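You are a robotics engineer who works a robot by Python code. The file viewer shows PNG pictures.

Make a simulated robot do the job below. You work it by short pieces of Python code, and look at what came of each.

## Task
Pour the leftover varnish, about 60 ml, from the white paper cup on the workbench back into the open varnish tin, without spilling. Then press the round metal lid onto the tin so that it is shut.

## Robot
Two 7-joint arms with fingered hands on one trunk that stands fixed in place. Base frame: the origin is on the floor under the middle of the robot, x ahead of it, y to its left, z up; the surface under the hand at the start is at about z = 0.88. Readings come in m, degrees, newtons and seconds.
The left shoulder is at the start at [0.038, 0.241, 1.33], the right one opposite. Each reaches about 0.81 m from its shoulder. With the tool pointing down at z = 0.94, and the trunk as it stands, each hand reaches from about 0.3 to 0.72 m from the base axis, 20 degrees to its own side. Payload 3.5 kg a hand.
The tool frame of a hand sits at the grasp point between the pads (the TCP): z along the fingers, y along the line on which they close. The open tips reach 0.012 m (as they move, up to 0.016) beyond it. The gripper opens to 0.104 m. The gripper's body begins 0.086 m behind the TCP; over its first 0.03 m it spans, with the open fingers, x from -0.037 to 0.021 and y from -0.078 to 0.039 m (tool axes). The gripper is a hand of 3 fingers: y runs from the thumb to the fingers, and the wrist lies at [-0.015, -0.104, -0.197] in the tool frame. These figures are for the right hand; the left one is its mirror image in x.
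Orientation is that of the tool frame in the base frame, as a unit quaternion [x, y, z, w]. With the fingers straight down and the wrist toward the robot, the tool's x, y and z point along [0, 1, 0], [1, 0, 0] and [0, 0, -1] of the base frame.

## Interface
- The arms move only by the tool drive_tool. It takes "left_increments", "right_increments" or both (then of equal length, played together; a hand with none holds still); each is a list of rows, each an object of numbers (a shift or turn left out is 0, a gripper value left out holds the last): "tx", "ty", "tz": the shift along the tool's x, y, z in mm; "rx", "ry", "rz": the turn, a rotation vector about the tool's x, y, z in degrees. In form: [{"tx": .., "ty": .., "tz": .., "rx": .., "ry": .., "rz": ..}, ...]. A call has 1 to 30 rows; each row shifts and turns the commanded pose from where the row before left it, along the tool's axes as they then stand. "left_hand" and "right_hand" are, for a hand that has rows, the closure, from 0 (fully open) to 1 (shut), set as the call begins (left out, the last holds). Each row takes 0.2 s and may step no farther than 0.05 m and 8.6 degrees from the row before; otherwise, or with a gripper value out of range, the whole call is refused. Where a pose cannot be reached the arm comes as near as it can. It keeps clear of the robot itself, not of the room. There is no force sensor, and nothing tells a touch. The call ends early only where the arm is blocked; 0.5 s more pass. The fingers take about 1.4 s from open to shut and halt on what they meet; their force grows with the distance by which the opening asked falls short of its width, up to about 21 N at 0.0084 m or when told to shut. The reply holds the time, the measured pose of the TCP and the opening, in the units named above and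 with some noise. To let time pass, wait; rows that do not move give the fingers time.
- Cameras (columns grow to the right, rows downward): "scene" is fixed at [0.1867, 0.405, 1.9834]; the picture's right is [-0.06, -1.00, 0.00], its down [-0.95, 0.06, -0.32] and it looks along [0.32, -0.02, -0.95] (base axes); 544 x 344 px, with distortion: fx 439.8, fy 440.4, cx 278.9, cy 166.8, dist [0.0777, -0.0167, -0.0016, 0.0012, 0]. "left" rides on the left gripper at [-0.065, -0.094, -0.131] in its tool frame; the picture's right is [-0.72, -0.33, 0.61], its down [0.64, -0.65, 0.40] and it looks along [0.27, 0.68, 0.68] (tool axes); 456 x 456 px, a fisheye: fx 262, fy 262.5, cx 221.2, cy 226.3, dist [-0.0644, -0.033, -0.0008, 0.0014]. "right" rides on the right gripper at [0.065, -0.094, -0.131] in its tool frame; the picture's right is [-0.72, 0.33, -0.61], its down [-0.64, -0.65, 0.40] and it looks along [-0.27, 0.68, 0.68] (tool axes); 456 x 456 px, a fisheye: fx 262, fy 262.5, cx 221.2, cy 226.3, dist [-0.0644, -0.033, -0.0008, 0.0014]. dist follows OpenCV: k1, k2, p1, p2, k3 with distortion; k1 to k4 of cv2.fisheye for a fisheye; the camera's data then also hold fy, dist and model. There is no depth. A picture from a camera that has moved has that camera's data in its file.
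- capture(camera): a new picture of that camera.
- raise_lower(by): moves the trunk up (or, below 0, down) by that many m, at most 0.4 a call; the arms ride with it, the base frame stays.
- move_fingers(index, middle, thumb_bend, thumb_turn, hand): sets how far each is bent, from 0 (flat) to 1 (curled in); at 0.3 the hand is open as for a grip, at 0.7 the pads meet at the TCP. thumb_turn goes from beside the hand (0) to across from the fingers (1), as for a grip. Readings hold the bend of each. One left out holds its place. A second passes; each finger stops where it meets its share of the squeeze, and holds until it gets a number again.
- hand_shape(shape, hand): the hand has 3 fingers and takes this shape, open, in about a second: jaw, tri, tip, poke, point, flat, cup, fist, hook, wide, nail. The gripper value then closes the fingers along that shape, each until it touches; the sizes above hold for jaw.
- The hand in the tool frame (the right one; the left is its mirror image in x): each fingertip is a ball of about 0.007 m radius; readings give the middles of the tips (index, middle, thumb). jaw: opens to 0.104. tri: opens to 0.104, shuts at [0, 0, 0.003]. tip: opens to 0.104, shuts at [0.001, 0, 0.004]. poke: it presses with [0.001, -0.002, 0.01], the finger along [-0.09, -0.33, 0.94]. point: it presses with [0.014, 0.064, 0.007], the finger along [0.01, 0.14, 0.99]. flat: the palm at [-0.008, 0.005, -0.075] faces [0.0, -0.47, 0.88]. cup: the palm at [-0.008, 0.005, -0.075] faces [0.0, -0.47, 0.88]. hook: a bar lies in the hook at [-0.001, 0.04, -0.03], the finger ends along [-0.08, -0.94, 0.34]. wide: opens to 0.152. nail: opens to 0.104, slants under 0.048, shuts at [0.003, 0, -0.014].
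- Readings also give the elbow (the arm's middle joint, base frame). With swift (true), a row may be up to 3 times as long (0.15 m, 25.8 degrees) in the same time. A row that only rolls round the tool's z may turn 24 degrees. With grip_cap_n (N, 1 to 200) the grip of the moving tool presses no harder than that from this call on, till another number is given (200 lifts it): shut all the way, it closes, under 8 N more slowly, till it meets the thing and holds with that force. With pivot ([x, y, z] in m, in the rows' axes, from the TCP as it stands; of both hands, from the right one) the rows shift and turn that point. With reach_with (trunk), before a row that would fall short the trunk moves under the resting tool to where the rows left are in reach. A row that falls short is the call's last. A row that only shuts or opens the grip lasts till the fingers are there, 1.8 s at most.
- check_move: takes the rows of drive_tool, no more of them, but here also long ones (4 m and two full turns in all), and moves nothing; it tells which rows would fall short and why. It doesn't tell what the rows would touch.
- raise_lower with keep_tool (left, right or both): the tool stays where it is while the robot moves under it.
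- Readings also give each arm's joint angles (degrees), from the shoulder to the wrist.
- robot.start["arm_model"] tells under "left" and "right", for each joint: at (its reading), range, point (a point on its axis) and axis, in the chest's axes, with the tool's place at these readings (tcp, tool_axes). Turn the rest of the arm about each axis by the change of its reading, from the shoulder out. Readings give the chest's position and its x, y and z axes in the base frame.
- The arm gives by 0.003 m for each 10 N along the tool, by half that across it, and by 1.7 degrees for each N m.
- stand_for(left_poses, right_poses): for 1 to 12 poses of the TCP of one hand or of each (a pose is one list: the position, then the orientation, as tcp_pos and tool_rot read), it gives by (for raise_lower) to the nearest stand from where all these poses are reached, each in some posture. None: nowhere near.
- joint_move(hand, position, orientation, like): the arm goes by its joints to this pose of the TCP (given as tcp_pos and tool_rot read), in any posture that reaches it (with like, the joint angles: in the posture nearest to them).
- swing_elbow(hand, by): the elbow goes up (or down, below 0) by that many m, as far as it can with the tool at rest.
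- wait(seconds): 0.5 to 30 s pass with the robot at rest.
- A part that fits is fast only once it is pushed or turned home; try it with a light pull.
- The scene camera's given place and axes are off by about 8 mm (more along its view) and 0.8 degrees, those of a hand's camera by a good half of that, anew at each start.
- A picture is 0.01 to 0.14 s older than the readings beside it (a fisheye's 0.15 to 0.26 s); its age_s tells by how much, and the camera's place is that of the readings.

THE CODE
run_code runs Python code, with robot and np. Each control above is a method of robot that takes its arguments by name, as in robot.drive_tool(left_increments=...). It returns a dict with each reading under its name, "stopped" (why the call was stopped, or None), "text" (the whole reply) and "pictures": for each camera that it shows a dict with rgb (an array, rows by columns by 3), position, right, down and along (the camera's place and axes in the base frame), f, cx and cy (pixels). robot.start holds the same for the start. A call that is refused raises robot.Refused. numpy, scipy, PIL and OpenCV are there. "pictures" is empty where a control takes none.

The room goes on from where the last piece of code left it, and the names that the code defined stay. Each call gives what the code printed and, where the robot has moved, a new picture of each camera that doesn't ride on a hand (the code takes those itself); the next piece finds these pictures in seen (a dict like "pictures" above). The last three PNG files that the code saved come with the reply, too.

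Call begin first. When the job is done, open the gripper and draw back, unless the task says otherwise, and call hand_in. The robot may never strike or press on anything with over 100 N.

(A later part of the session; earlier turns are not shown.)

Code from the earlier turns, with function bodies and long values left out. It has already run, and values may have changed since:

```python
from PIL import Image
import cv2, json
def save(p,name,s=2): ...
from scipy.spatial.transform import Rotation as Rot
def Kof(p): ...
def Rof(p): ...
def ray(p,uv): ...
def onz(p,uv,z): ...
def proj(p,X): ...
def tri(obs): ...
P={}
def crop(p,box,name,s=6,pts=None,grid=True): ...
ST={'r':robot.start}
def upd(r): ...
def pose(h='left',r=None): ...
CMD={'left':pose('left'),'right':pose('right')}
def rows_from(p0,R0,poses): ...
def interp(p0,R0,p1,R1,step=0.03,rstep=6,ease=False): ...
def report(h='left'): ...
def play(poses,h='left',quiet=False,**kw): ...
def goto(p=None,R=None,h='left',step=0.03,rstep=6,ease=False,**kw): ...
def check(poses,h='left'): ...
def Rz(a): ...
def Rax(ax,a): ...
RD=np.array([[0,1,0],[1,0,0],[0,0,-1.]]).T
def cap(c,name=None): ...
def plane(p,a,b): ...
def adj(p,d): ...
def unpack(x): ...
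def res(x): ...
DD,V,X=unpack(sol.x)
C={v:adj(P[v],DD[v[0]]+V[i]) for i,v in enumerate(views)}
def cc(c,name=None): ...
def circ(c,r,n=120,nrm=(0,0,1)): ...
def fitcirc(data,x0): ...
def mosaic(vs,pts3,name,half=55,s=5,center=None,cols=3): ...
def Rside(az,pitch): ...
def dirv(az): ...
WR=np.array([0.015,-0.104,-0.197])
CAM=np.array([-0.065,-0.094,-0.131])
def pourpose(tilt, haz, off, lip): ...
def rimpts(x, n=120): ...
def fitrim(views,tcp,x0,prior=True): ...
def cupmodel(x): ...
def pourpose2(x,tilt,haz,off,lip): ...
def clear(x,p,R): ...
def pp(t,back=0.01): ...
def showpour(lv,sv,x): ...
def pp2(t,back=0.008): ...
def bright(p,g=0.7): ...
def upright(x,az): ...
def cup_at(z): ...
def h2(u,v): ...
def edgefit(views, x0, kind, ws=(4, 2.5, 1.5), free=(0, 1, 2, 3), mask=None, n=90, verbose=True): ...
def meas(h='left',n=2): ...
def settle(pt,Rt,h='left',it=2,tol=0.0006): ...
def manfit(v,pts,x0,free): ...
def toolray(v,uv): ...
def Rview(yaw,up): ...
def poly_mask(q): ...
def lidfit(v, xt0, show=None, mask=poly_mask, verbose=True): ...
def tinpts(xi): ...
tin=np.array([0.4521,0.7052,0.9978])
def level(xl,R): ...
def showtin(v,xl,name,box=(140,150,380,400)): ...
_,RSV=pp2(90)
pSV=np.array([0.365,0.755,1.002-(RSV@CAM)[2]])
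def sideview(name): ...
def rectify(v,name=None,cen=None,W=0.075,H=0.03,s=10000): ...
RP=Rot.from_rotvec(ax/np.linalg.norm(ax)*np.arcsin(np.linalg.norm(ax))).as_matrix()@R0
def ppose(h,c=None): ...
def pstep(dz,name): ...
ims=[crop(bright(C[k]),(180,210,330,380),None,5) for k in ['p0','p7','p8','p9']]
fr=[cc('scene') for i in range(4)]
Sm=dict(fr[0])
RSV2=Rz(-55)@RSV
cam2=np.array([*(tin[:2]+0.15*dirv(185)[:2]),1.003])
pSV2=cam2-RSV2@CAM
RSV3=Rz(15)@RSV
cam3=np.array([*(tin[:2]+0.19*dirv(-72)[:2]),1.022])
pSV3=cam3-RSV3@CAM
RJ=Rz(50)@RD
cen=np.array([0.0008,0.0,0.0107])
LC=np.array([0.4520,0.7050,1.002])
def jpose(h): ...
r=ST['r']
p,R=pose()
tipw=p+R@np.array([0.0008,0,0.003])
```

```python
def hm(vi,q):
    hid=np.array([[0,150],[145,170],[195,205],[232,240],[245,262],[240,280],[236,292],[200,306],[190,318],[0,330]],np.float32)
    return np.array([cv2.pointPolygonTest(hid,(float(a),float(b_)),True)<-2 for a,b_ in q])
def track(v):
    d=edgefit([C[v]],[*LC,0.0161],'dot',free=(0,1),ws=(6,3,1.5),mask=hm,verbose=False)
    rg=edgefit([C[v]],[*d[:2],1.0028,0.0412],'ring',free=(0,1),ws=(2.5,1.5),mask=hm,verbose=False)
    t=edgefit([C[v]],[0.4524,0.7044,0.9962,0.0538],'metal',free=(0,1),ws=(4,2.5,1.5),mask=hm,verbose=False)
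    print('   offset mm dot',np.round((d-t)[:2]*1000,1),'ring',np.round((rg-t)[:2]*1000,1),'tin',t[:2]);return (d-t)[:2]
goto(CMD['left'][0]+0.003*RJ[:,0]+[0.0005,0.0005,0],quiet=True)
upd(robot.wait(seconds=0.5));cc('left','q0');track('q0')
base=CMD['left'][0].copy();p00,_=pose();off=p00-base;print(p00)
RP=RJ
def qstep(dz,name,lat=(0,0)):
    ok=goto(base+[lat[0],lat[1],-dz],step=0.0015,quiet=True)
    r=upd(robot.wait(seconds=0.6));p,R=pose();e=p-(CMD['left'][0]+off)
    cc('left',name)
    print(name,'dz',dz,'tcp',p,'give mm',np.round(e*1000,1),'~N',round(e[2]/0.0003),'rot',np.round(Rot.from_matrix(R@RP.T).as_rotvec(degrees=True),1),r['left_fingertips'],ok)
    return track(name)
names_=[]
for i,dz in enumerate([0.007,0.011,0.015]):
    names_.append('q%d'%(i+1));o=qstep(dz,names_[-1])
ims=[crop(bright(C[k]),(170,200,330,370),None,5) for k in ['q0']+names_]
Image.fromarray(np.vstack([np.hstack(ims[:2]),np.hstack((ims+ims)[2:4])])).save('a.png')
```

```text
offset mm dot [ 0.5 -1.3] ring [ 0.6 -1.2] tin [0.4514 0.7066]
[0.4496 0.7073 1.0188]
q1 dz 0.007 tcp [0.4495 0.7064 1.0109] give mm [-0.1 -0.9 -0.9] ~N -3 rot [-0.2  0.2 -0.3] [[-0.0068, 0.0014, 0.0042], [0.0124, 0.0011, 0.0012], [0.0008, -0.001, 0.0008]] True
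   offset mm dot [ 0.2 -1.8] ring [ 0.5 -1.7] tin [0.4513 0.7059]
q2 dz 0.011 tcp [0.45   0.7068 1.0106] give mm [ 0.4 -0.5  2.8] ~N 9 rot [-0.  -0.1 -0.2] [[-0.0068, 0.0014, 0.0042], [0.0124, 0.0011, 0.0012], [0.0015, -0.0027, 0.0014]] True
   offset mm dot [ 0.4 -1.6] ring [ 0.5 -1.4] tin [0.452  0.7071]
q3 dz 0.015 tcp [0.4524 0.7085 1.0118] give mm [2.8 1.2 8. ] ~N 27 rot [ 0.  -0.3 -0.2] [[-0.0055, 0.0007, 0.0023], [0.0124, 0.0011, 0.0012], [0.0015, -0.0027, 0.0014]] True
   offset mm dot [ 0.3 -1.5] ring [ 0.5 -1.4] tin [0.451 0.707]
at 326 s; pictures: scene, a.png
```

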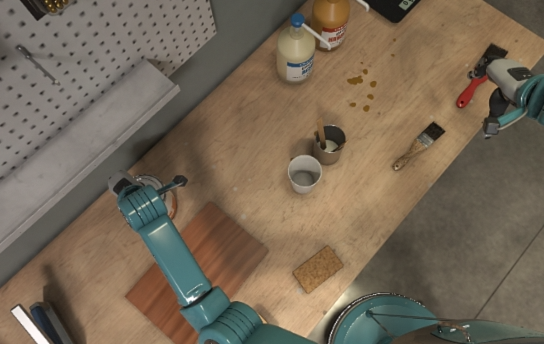

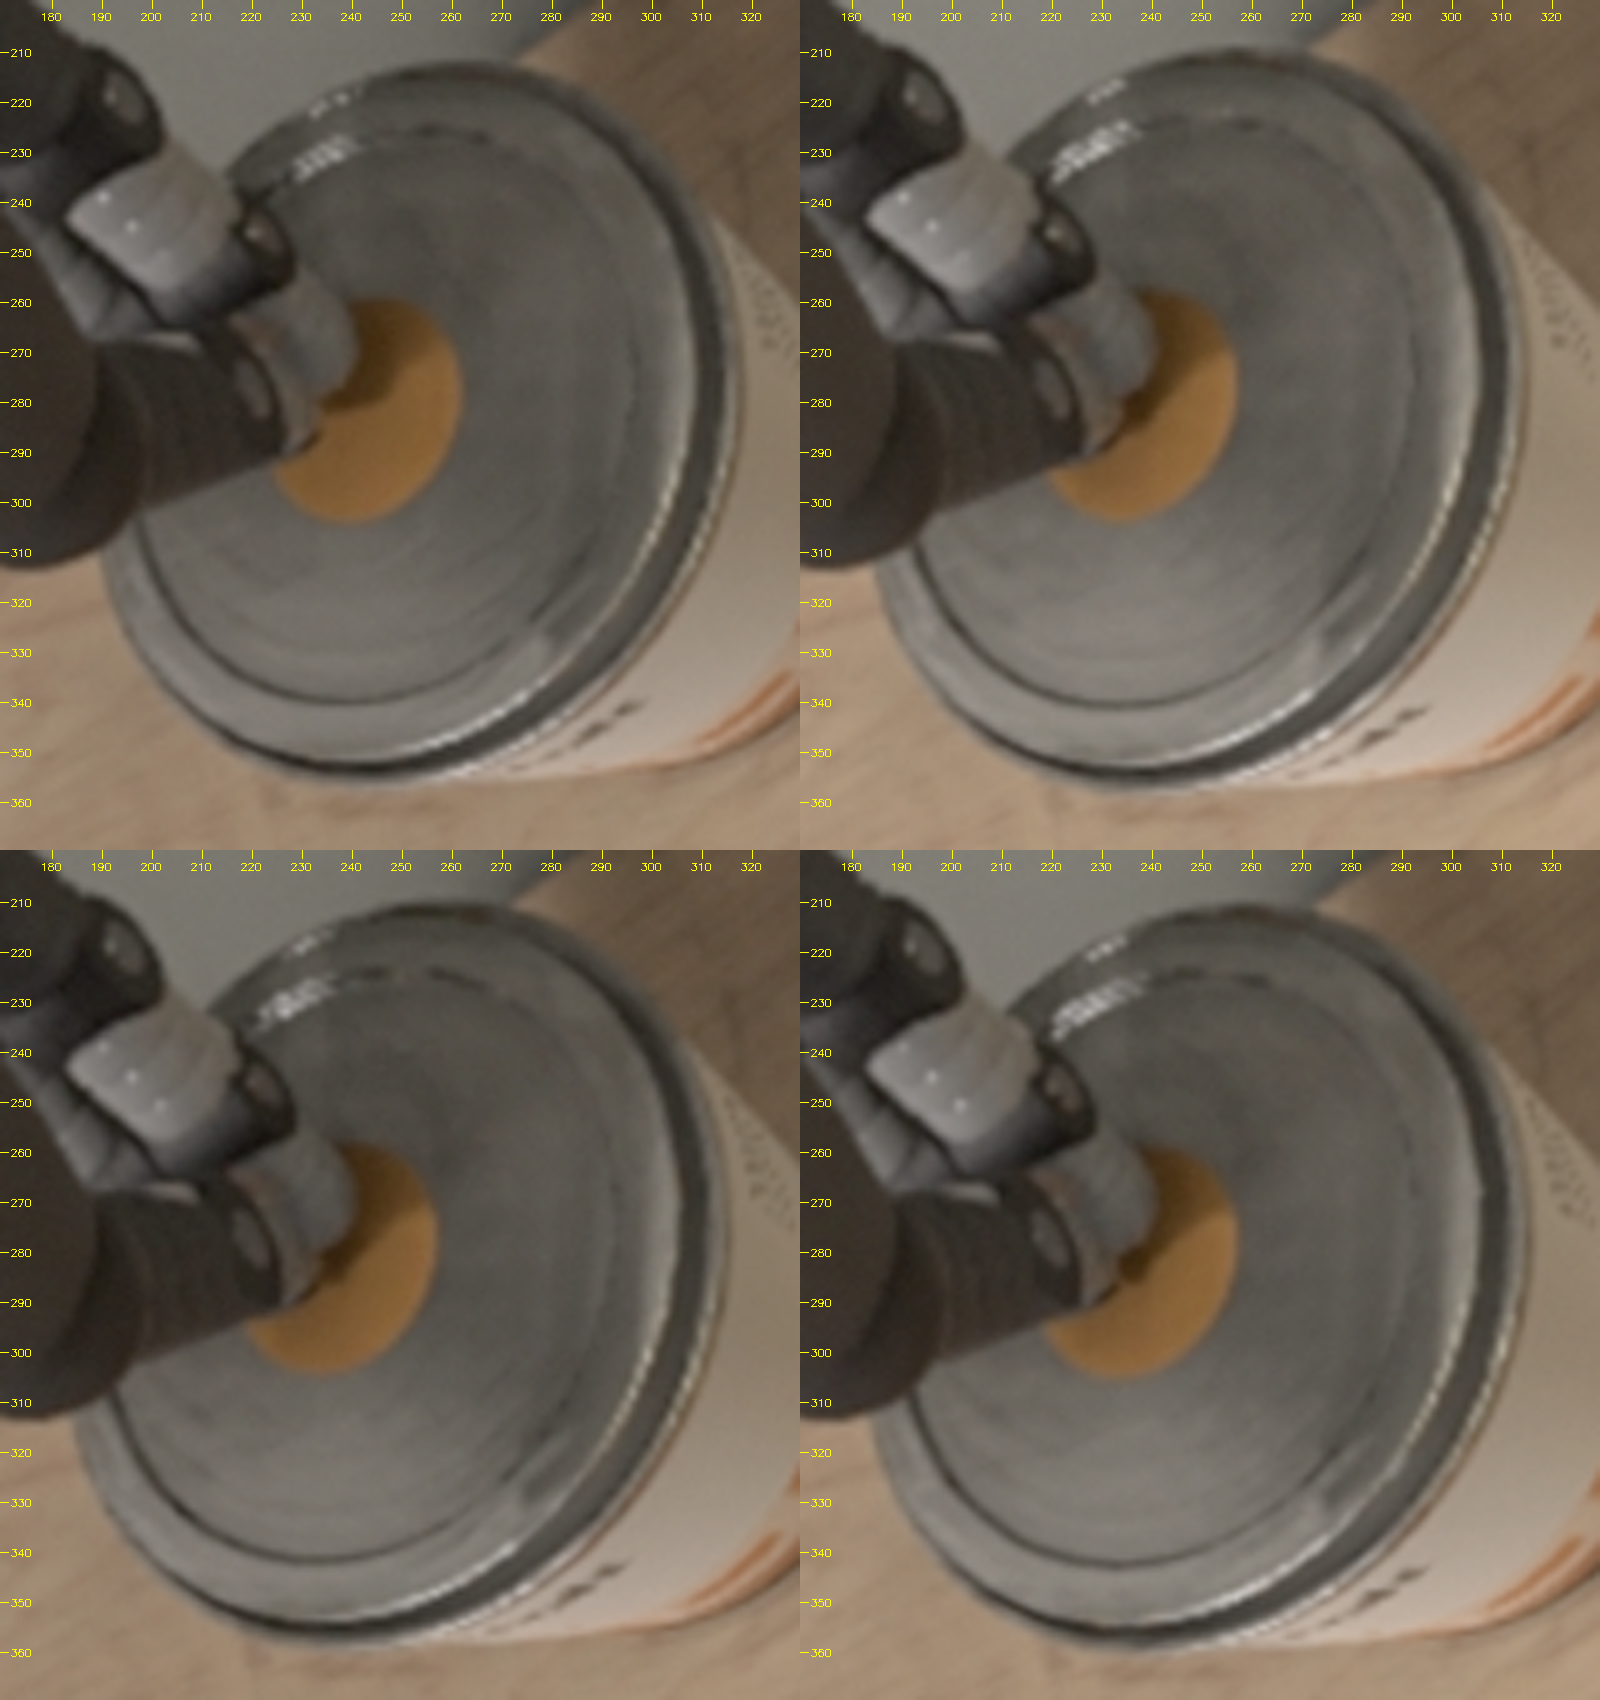

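```python
names_=[];o0=o.copy()
for i,dz in enumerate([0.018,0.021,0.024]):
    names_.append('q%d'%(i+4));o=qstep(dz,names_[-1])
    if np.linalg.norm(o-o0)>0.0018: break
ims=[crop(bright(C[k]),(170,200,330,370),None,5) for k in ['q3']+names_]
Image.fromarray(np.vstack([np.hstack(ims[:2]),np.hstack((ims+ims)[2:4])])).save('a.png')
```

```text
q4 dz 0.018 tcp [0.4525 0.7085 1.0117] give mm [ 2.9  1.2 10.9] ~N 36 rot [ 0.1 -0.7  0. ] [[-0.0055, 0.0007, 0.0023], [0.0124, 0.0011, 0.0012], [0.0015, -0.0027, 0.0014]] True
   offset mm dot [ 0.2 -1.4] ring [ 0.4 -1.3] tin [0.4519 0.707 ]
q5 dz 0.021 tcp [0.4526 0.7086 1.0116] give mm [ 3.   1.3 13.8] ~N 46 rot [ 0.3 -0.8 -0.1] [[-0.0055, 0.0007, 0.0023], [0.0124, 0.0011, 0.0012], [0.0015, -0.0027, 0.0014]] True
   offset mm dot [ 0.7 -0.9] ring [ 0.5 -0.8] tin [0.4516 0.7065]
q6 dz 0.024 tcp [0.4529 0.7088 1.0114] give mm [ 3.3  1.5 16.6] ~N 55 rot [ 0.4 -0.9 -0.1] [[-0.0055, 0.0007, 0.0023], [0.0124, 0.0011, 0.0012], [0.0015, -0.0027, 0.0014]] True
   offset mm dot [ 0.5 -1.1] ring [ 0.3 -0.8] tin [0.4518 0.7065]
at 331 s; pictures: scene, a.png
```

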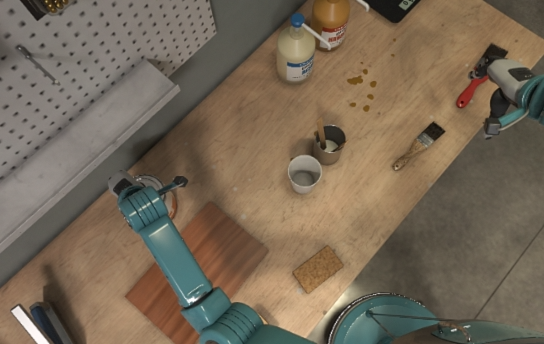

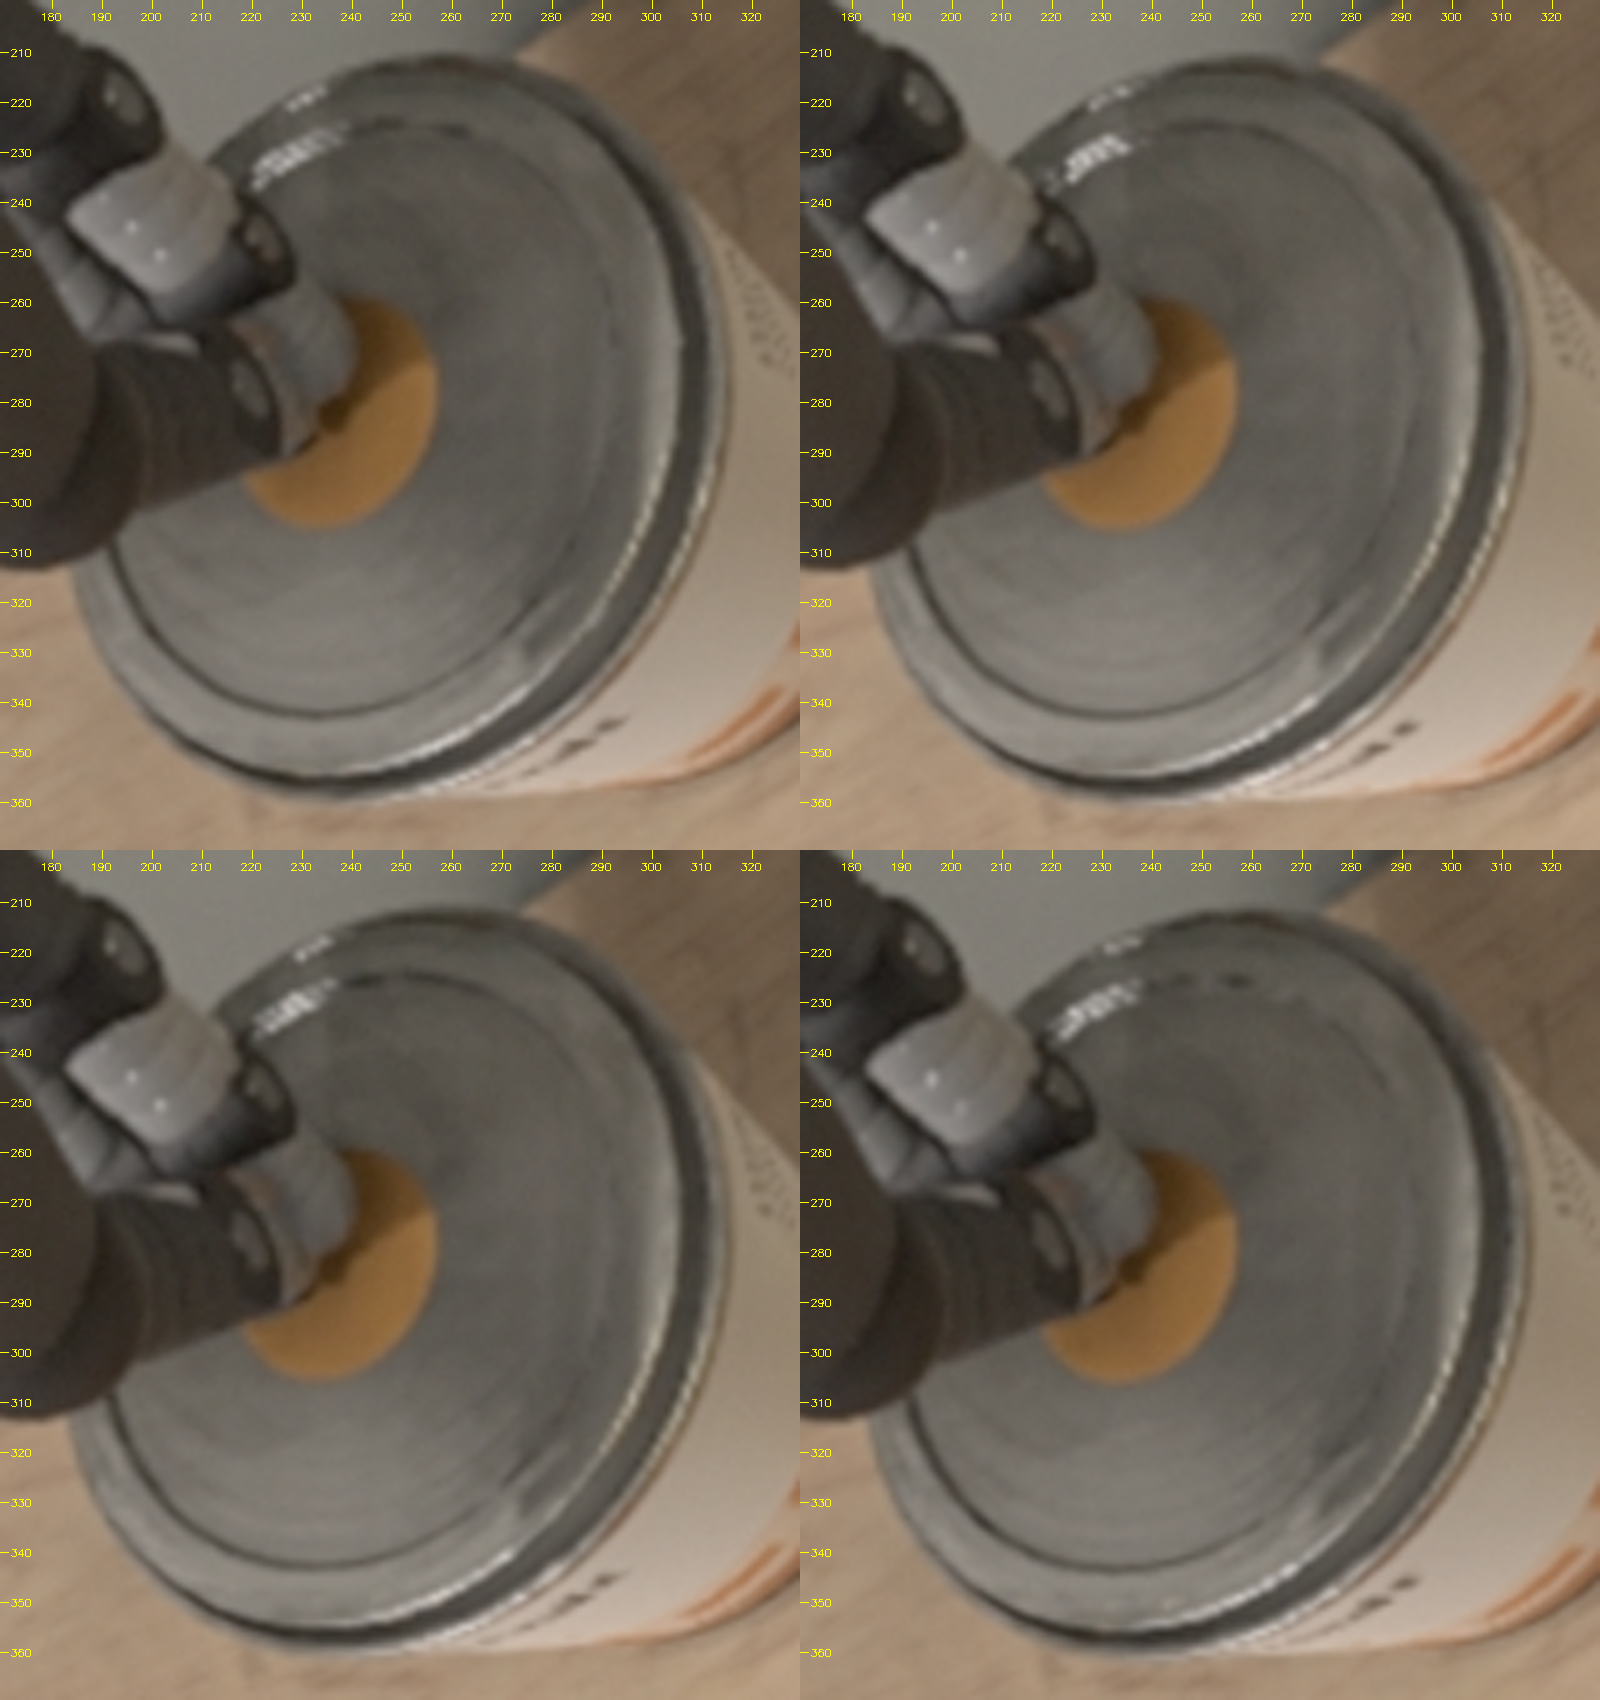

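```python
qstep(0.0105,'q7')
lat=0.0035*RJ[:2,0]
qstep(0.0105,'q8',lat)
qstep(0.0105,'q9',(0,0))
ims=[crop(bright(C[k]),(170,200,330,370),None,5) for k in ['q2','q7','q8','q9']]
Image.fromarray(np.vstack([np.hstack(ims[:2]),np.hstack((ims+ims)[2:4])])).save('a.png')
```

```text
q7 dz 0.0105 tcp [0.4523 0.7082 1.0119] give mm [2.7 0.9 3.6] ~N 12 rot [-0.1 -0.2 -0.1] [[-0.0055, 0.0007, 0.0023], [0.0124, 0.0011, 0.0012], [0.0025, -0.0009, 0.001]] True
   offset mm dot [ 0.4 -1.1] ring [ 0.5 -1.1] tin [0.4524 0.707 ]
q8 dz 0.0105 tcp [0.4495 0.7087 1.0108] give mm [ 2.6 -0.8  2.5] ~N 8 rot [-0.2 -0.3 -0.2] [[-0.0069, 0.0006, 0.0033], [0.0124, 0.0011, 0.0012], [0.0025, -0.0009, 0.001]] True
   offset mm dot [ 0.1 -1.6] ring [ 0.4 -1.6] tin [0.4504 0.7062]
q9 dz 0.0105 tcp [0.4499 0.7084 1.0108] give mm [0.3 1.1 2.5] ~N 8 rot [-0.1  0.  -0.2] [[-0.0058, 0.0009, 0.0038], [0.0124, 0.0011, 0.0012], [0.0025, -0.0009, 0.001]] True
   offset mm dot [ 0.1 -1.8] ring [ 0.4 -1.6] tin [0.4519 0.7066]
at 336 s; pictures: scene, a.png
```

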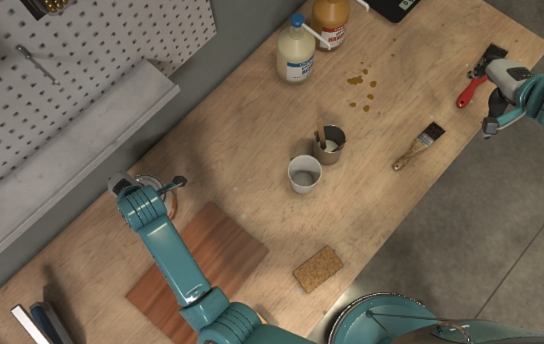

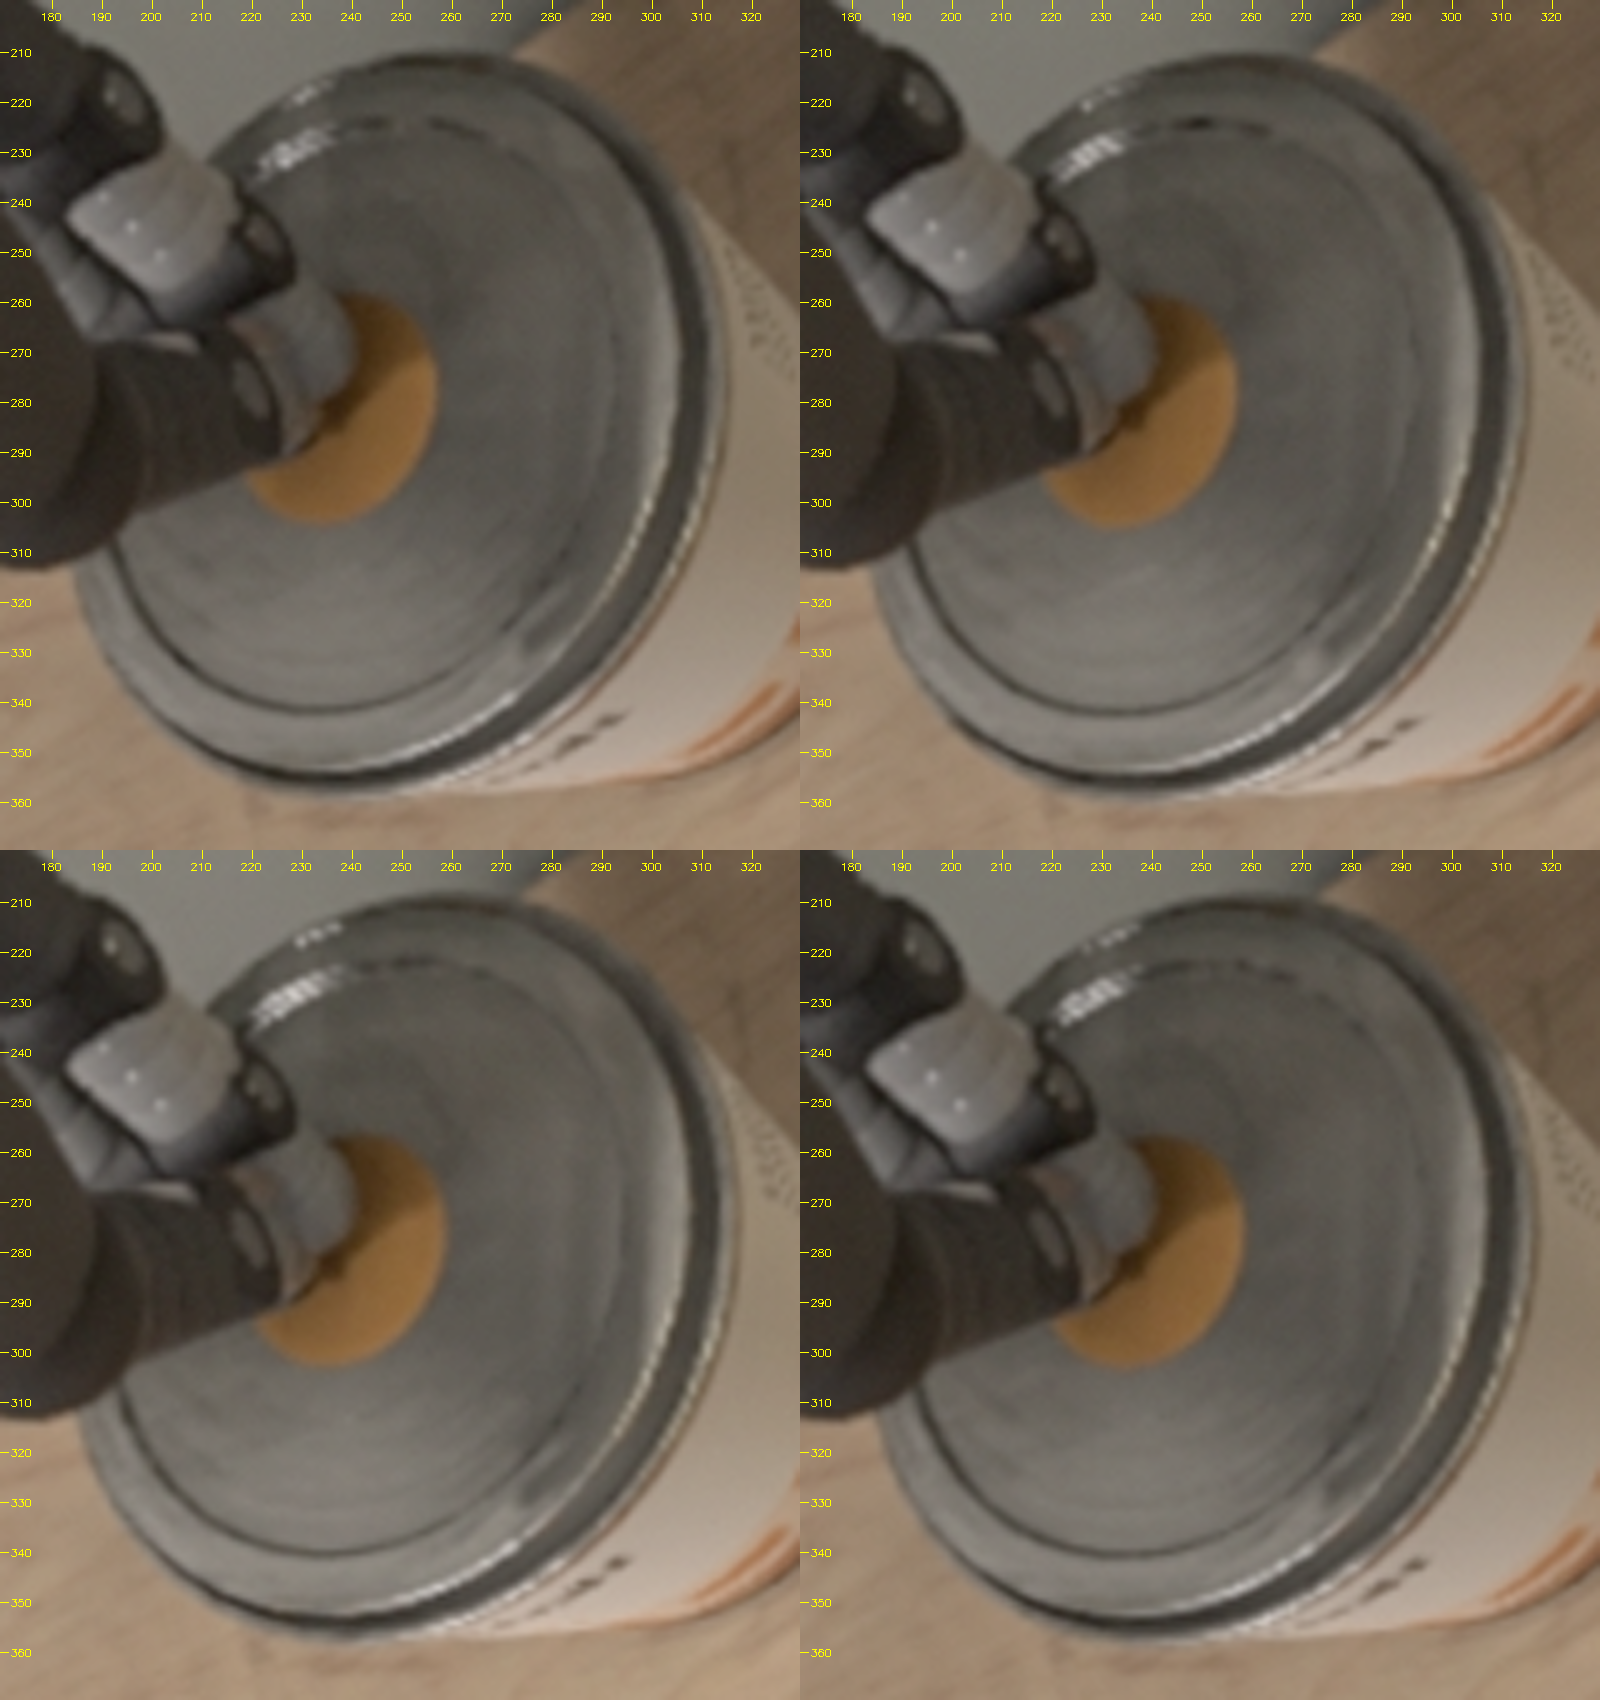

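```python
goto(CMD['left'][0]+[0,0,0.022],step=0.004,quiet=True)
goto([0.35,0.62,1.06],RJ,step=0.02,quiet=True)
sideview('v2')
def scenelid():
    fr=[cc('scene') for i in range(3)];Sm=dict(fr[0]);Sm['rgb']=np.mean([f['rgb'] for f in fr],0)
    edgefit([Sm],[0.452,0.705,1.002,0.0161],'dot',free=(0,1,3),ws=(2,1.5,1.2));edgefit([Sm],[0.452,0.705,1.0025,0.0412],'ring',free=(0,1,3),ws=(1.5,1.2));return Sm
scenelid()
Image.fromarray(np.vstack([rectify('v1')[150:500],rectify('v2')[150:500]])).save('a.png')
```

```text
left t 345.0 pos [0.3671 0.7562 1.0575] err mm [ 2.1  1.2 -1.9] rot err [-0.41  0.22  0.12] gap 0.0001 J [-0.7, 32.5, 26.3, 84.7, -77.4, -49.3, 87.4] elb [0.0503, 0.4116, 1.0324] stopped None
dot [0.4515 0.7049 1.002  0.0149 0.     0.    ] n [90] med 0.1
ring [0.4515 0.705  1.0025 0.0403 0.     0.    ] n [49] med 0.11
at 346 s; pictures: scene, a.png
```

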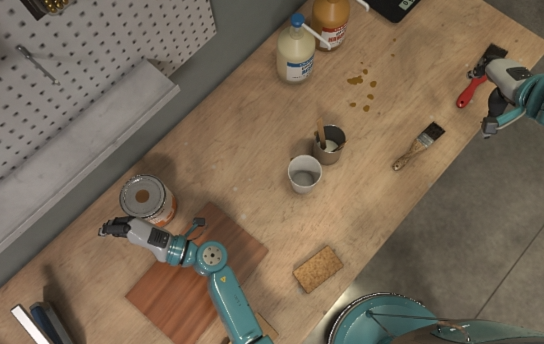

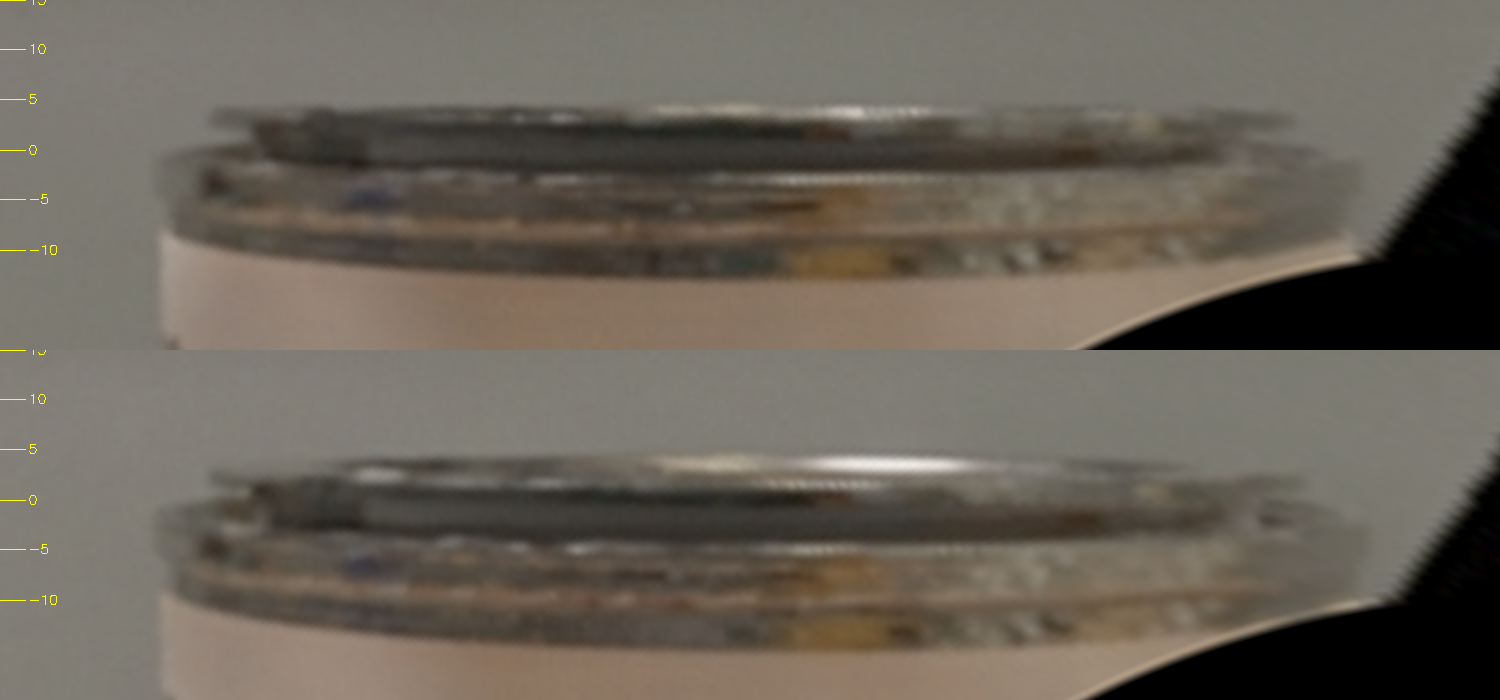

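```python
goto([0.32,0.68,1.075],RSV,step=0.02,quiet=True)
goto([0.35,0.62,1.06],RJ,step=0.02,rstep=6,quiet=True)
cen=np.array([-0.002,0.0,0.0107])
def hover_at(az,rad,name):
    global base,off
    tgt=LC+rad*dirv(az)-RJ@cen
    goto(tgt+[-.0015,-.001,0.014],RJ,step=0.015,ease=True,quiet=True)
    goto(tgt+[-.0015,-.001,0.006],RJ,step=0.004,quiet=True)
    upd(robot.wait(seconds=0.6));base=CMD['left'][0].copy();off=pose()[0]-base;print('hover',pose()[0],'want',tgt+[0,0,.006]);cc('left',name);return track(name)
o0=hover_at(230,0.033,'e0')
names_=[]
for i,dz in enumerate([0.009,0.014,0.018,0.021]):
    names_.append('e%d'%(i+1));o=qstep(dz,names_[-1])
    if np.linalg.norm(o-o0)>0.002: break
ims=[crop(bright(C[k]),(160,170,320,340),None,5) for k in names_]
Image.fromarray(np.vstack([np.hstack((ims*4)[:2]),np.hstack((ims*4)[2:4])])).save('a.png')
```

```text
hover [0.4298 0.68   1.0178] want [0.4293 0.681  1.0187]
   offset mm dot [-0.7 -1.9] ring [-0.7 -1.8] tin [0.4516 0.7068]
e1 dz 0.009 tcp [0.4306 0.6803 1.0116] give mm [0.8 0.3 2.8] ~N 9 rot [-0.2 -0.2  0. ] [[-0.0072, 0.0021, 0.0032], [0.0125, 0.0011, 0.0024], [0.0025, -0.0009, 0.001]] True
   offset mm dot [-0.8 -2.3] ring [-1.  -1.2] tin [0.4521 0.7056]
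e2 dz 0.014 tcp [0.4311 0.6808 1.0113] give mm [1.3 0.8 7.5] ~N 25 rot [ 0.  -0.6  0. ] [[-0.0056, 0.0013, 0.0027], [0.0125, 0.0011, 0.0024], [0.0025, -0.0009, 0.001]] True
   offset mm dot [-0.3 -1.9] ring [-0.6 -2. ] tin [0.4516 0.7071]
e3 dz 0.018 tcp [0.4312 0.6808 1.0108] give mm [ 1.4  0.8 11. ] ~N 37 rot [-0.  -0.7 -0.1] [[-0.0059, -0.0004, 0.0024], [0.0125, 0.0011, 0.0024], [0.0025, -0.0009, 0.001]] True
   offset mm dot [-0.4 -1.8] ring [-0.4 -1.4] tin [0.4515 0.707 ]
e4 dz 0.021 tcp [0.4314 0.681  1.0107] give mm [ 1.6  1.  13.9] ~N 46 rot [ 0.1 -0.8 -0.1] [[-0.0059, -0.0004, 0.0024], [0.0124, 0.0011, 0.0016], [0.0025, -0.0009, 0.001]] True
   offset mm dot [-0.5 -1.7] ring [-0.8 -1.3] tin [0.4521 0.7072]
at 361 s; pictures: scene, a.png
```

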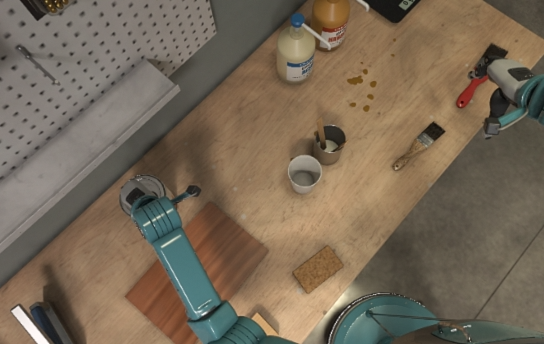

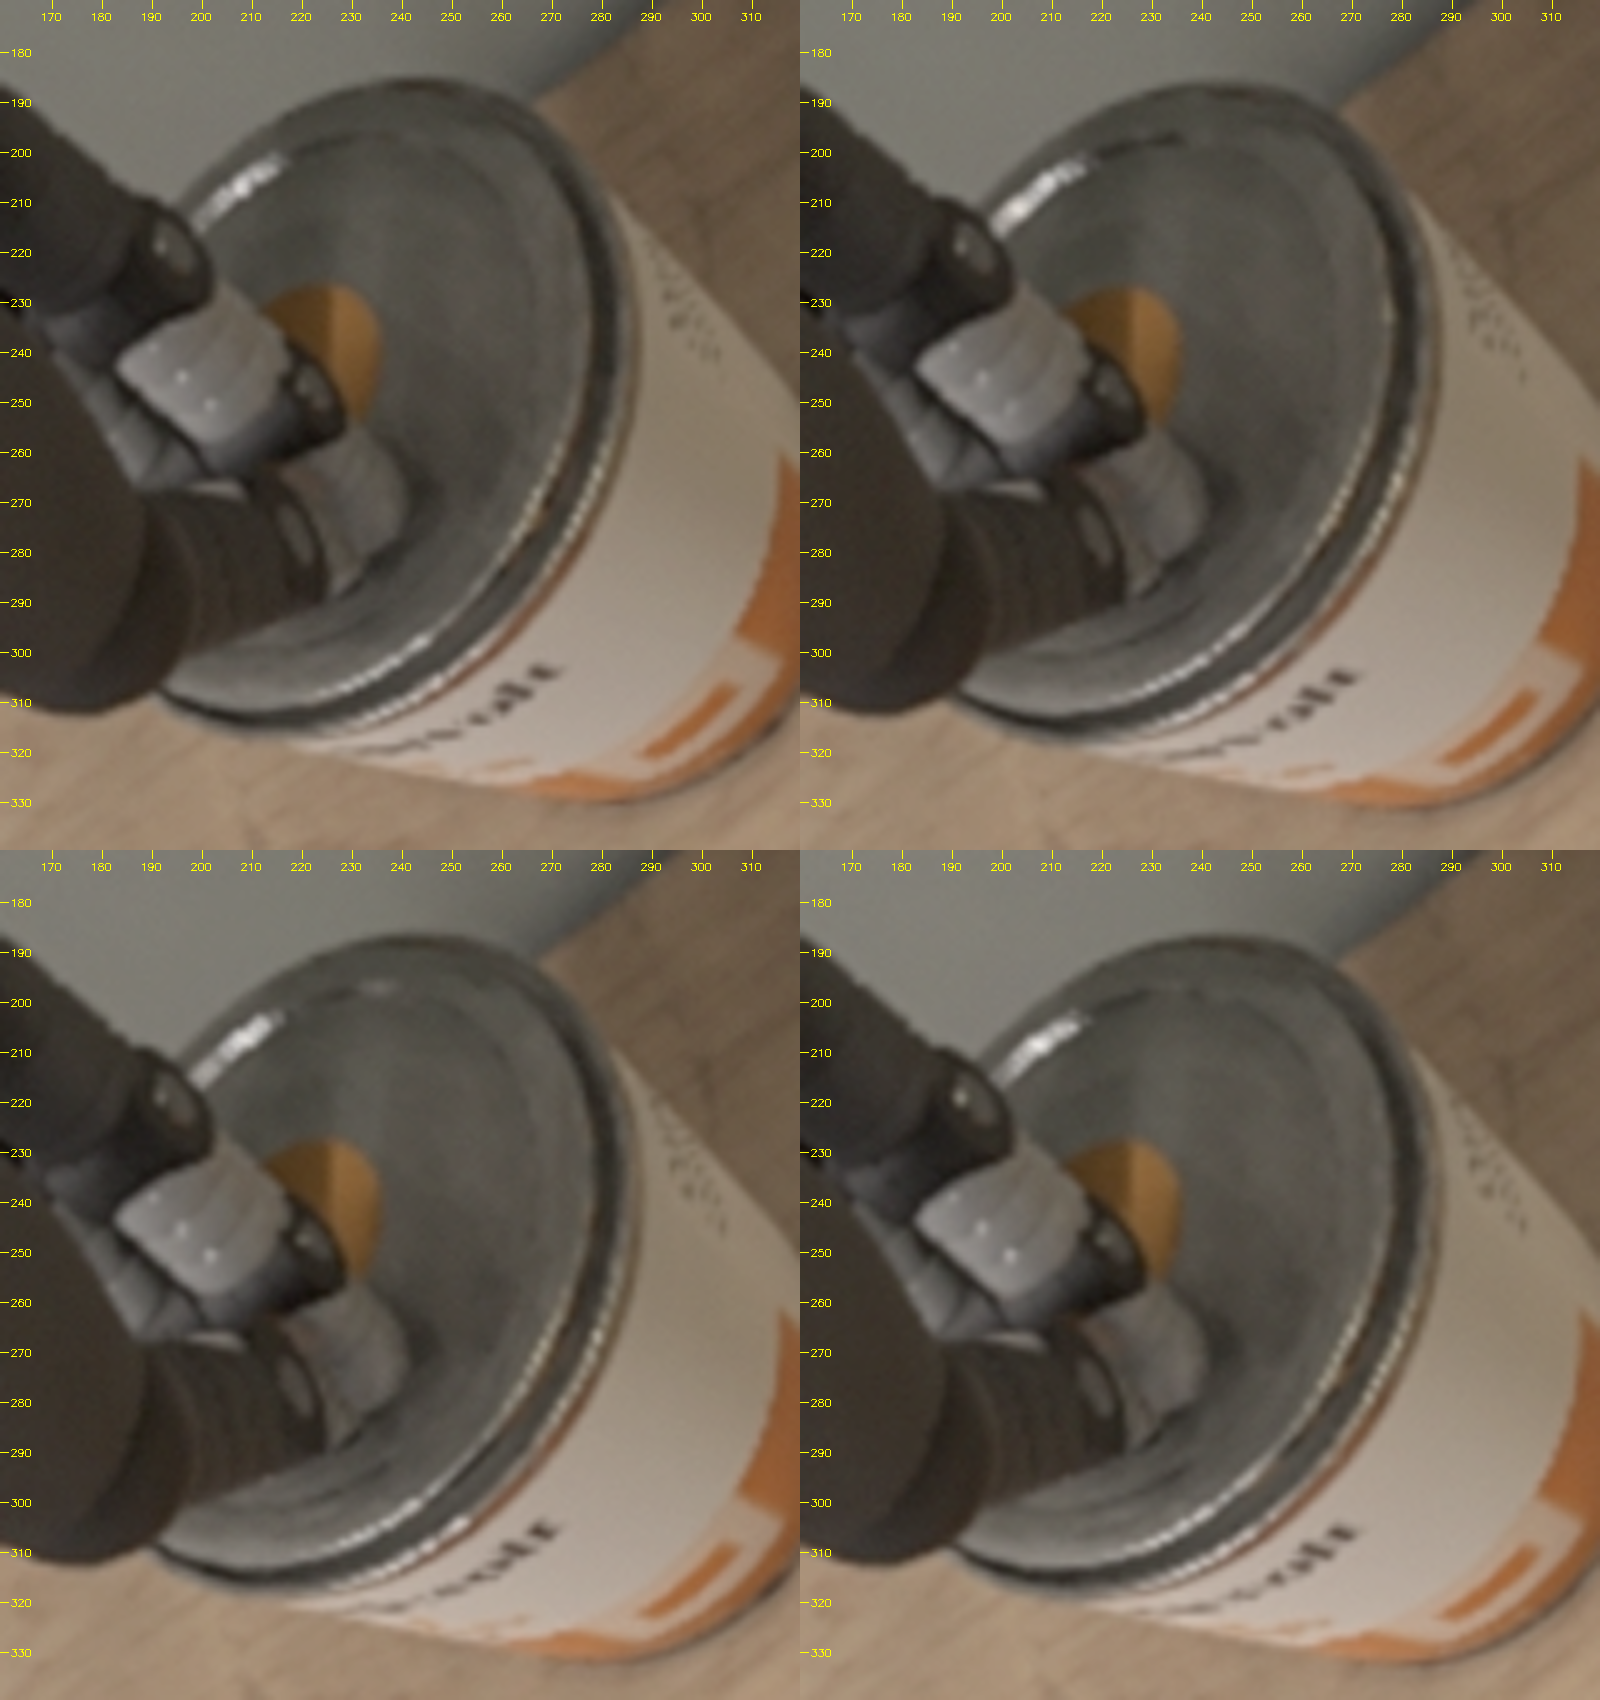

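```python
goto(base+[0,0,0.004],step=0.003,quiet=True)
o0=hover_at(0,0.0,'f0')
names_=[]
for i,dz in enumerate([0.009,0.018,0.023,0.026,0.028]):
    names_.append('f%d'%(i+1));o=qstep(dz,names_[-1])
    if np.linalg.norm(o-o0)>0.002: break
    if pose()[0][2]-(CMD['left'][0]+off)[2]>0.0205: break
upd(robot.wait(seconds=2));cc('left','f9');report();track('f9')
ims=[crop(bright(C[k]),(170,200,330,370),None,5) for k in [names_[0]]+names_[-2:]+['f9']]
Image.fromarray(np.vstack([np.hstack((ims*4)[:2]),np.hstack((ims*4)[2:4])])).save('a.png')
```

```text
hover [0.4512 0.7051 1.0196] want [0.4505 0.7063 1.0187]
   offset mm dot [ 0.5 -1.3] ring [ 0.5 -1. ] tin [0.4516 0.7076]
f1 dz 0.009 tcp [0.4517 0.7044 1.0109] give mm [ 0.5 -0.7  0.3] ~N 1 rot [-0.4 -0.2 -0.1] [[-0.0065, 0.0016, 0.0036], [0.0121, 0.001, 0.0026], [0.002, -0.0002, 0.001]] True
   offset mm dot [ 0.4 -1.2] ring [ 0.3 -1.2] tin [0.4515 0.7065]
f2 dz 0.018 tcp [0.4528 0.7063 1.0114] give mm [1.6 1.2 9.8] ~N 33 rot [-0.1 -0.7  0. ] [[-0.0053, 0.0006, 0.003], [0.0125, 0.0007, 0.0018], [0.0022, -0.0012, 0.0007]] True
   offset mm dot [ 0.2 -1.4] ring [ 0.3 -1.2] tin [0.4506 0.7077]
f3 dz 0.023 tcp [0.4529 0.7066 1.0112] give mm [ 1.7  1.5 14.6] ~N 49 rot [ 0.2 -1.1 -0.1] [[-0.0053, 0.0006, 0.003], [0.0125, 0.0007, 0.0018], [0.0022, -0.0012, 0.0007]] True
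   offset mm dot [ 0.2 -1.6] ring [ 0.5 -1.5] tin [0.451  0.7068]
f4 dz 0.026 tcp [0.4531 0.7065 1.0111] give mm [ 1.9  1.4 17.5] ~N 58 rot [ 0.3 -1.1  0. ] [[-0.0053, 0.0006, 0.003], [0.0125, 0.0007, 0.0018], [0.0022, -0.0012, 0.0007]] True
   offset mm dot [ 0.1 -1.8] ring [ 0.5 -1.7] tin [0.4516 0.7067]
f5 dz 0.028 tcp [0.452  0.7064 1.0105] give mm [ 0.8  1.3 18.9] ~N 63 rot [ 0.3 -1.3  0. ] [[-0.0053, 0.0006, 0.003], [0.0125, 0.0007, 0.0018], [0.0041, 0.0001, 0.0004]] True
   offset mm dot [ 0.2 -1.5] ring [ 0.4 -1.2] tin [0.4513 0.7064]
left t 376.2 pos [0.452  0.7064 1.0105] err mm [ 3.   1.1 19.8] rot err [ 0.25 -1.31  0.01] gap 0.0001 J [29.7, 52.4, 16.6, 65.8, 25.3, -73.4, 19.0] elb [0.1503, 0.4824, 1.1312] stopped None
   offset mm dot [ 0.1 -1.4] ring [ 0.3 -1.2] tin [0.4513 0.7064]
at 376 s; pictures: scene, a.png
```

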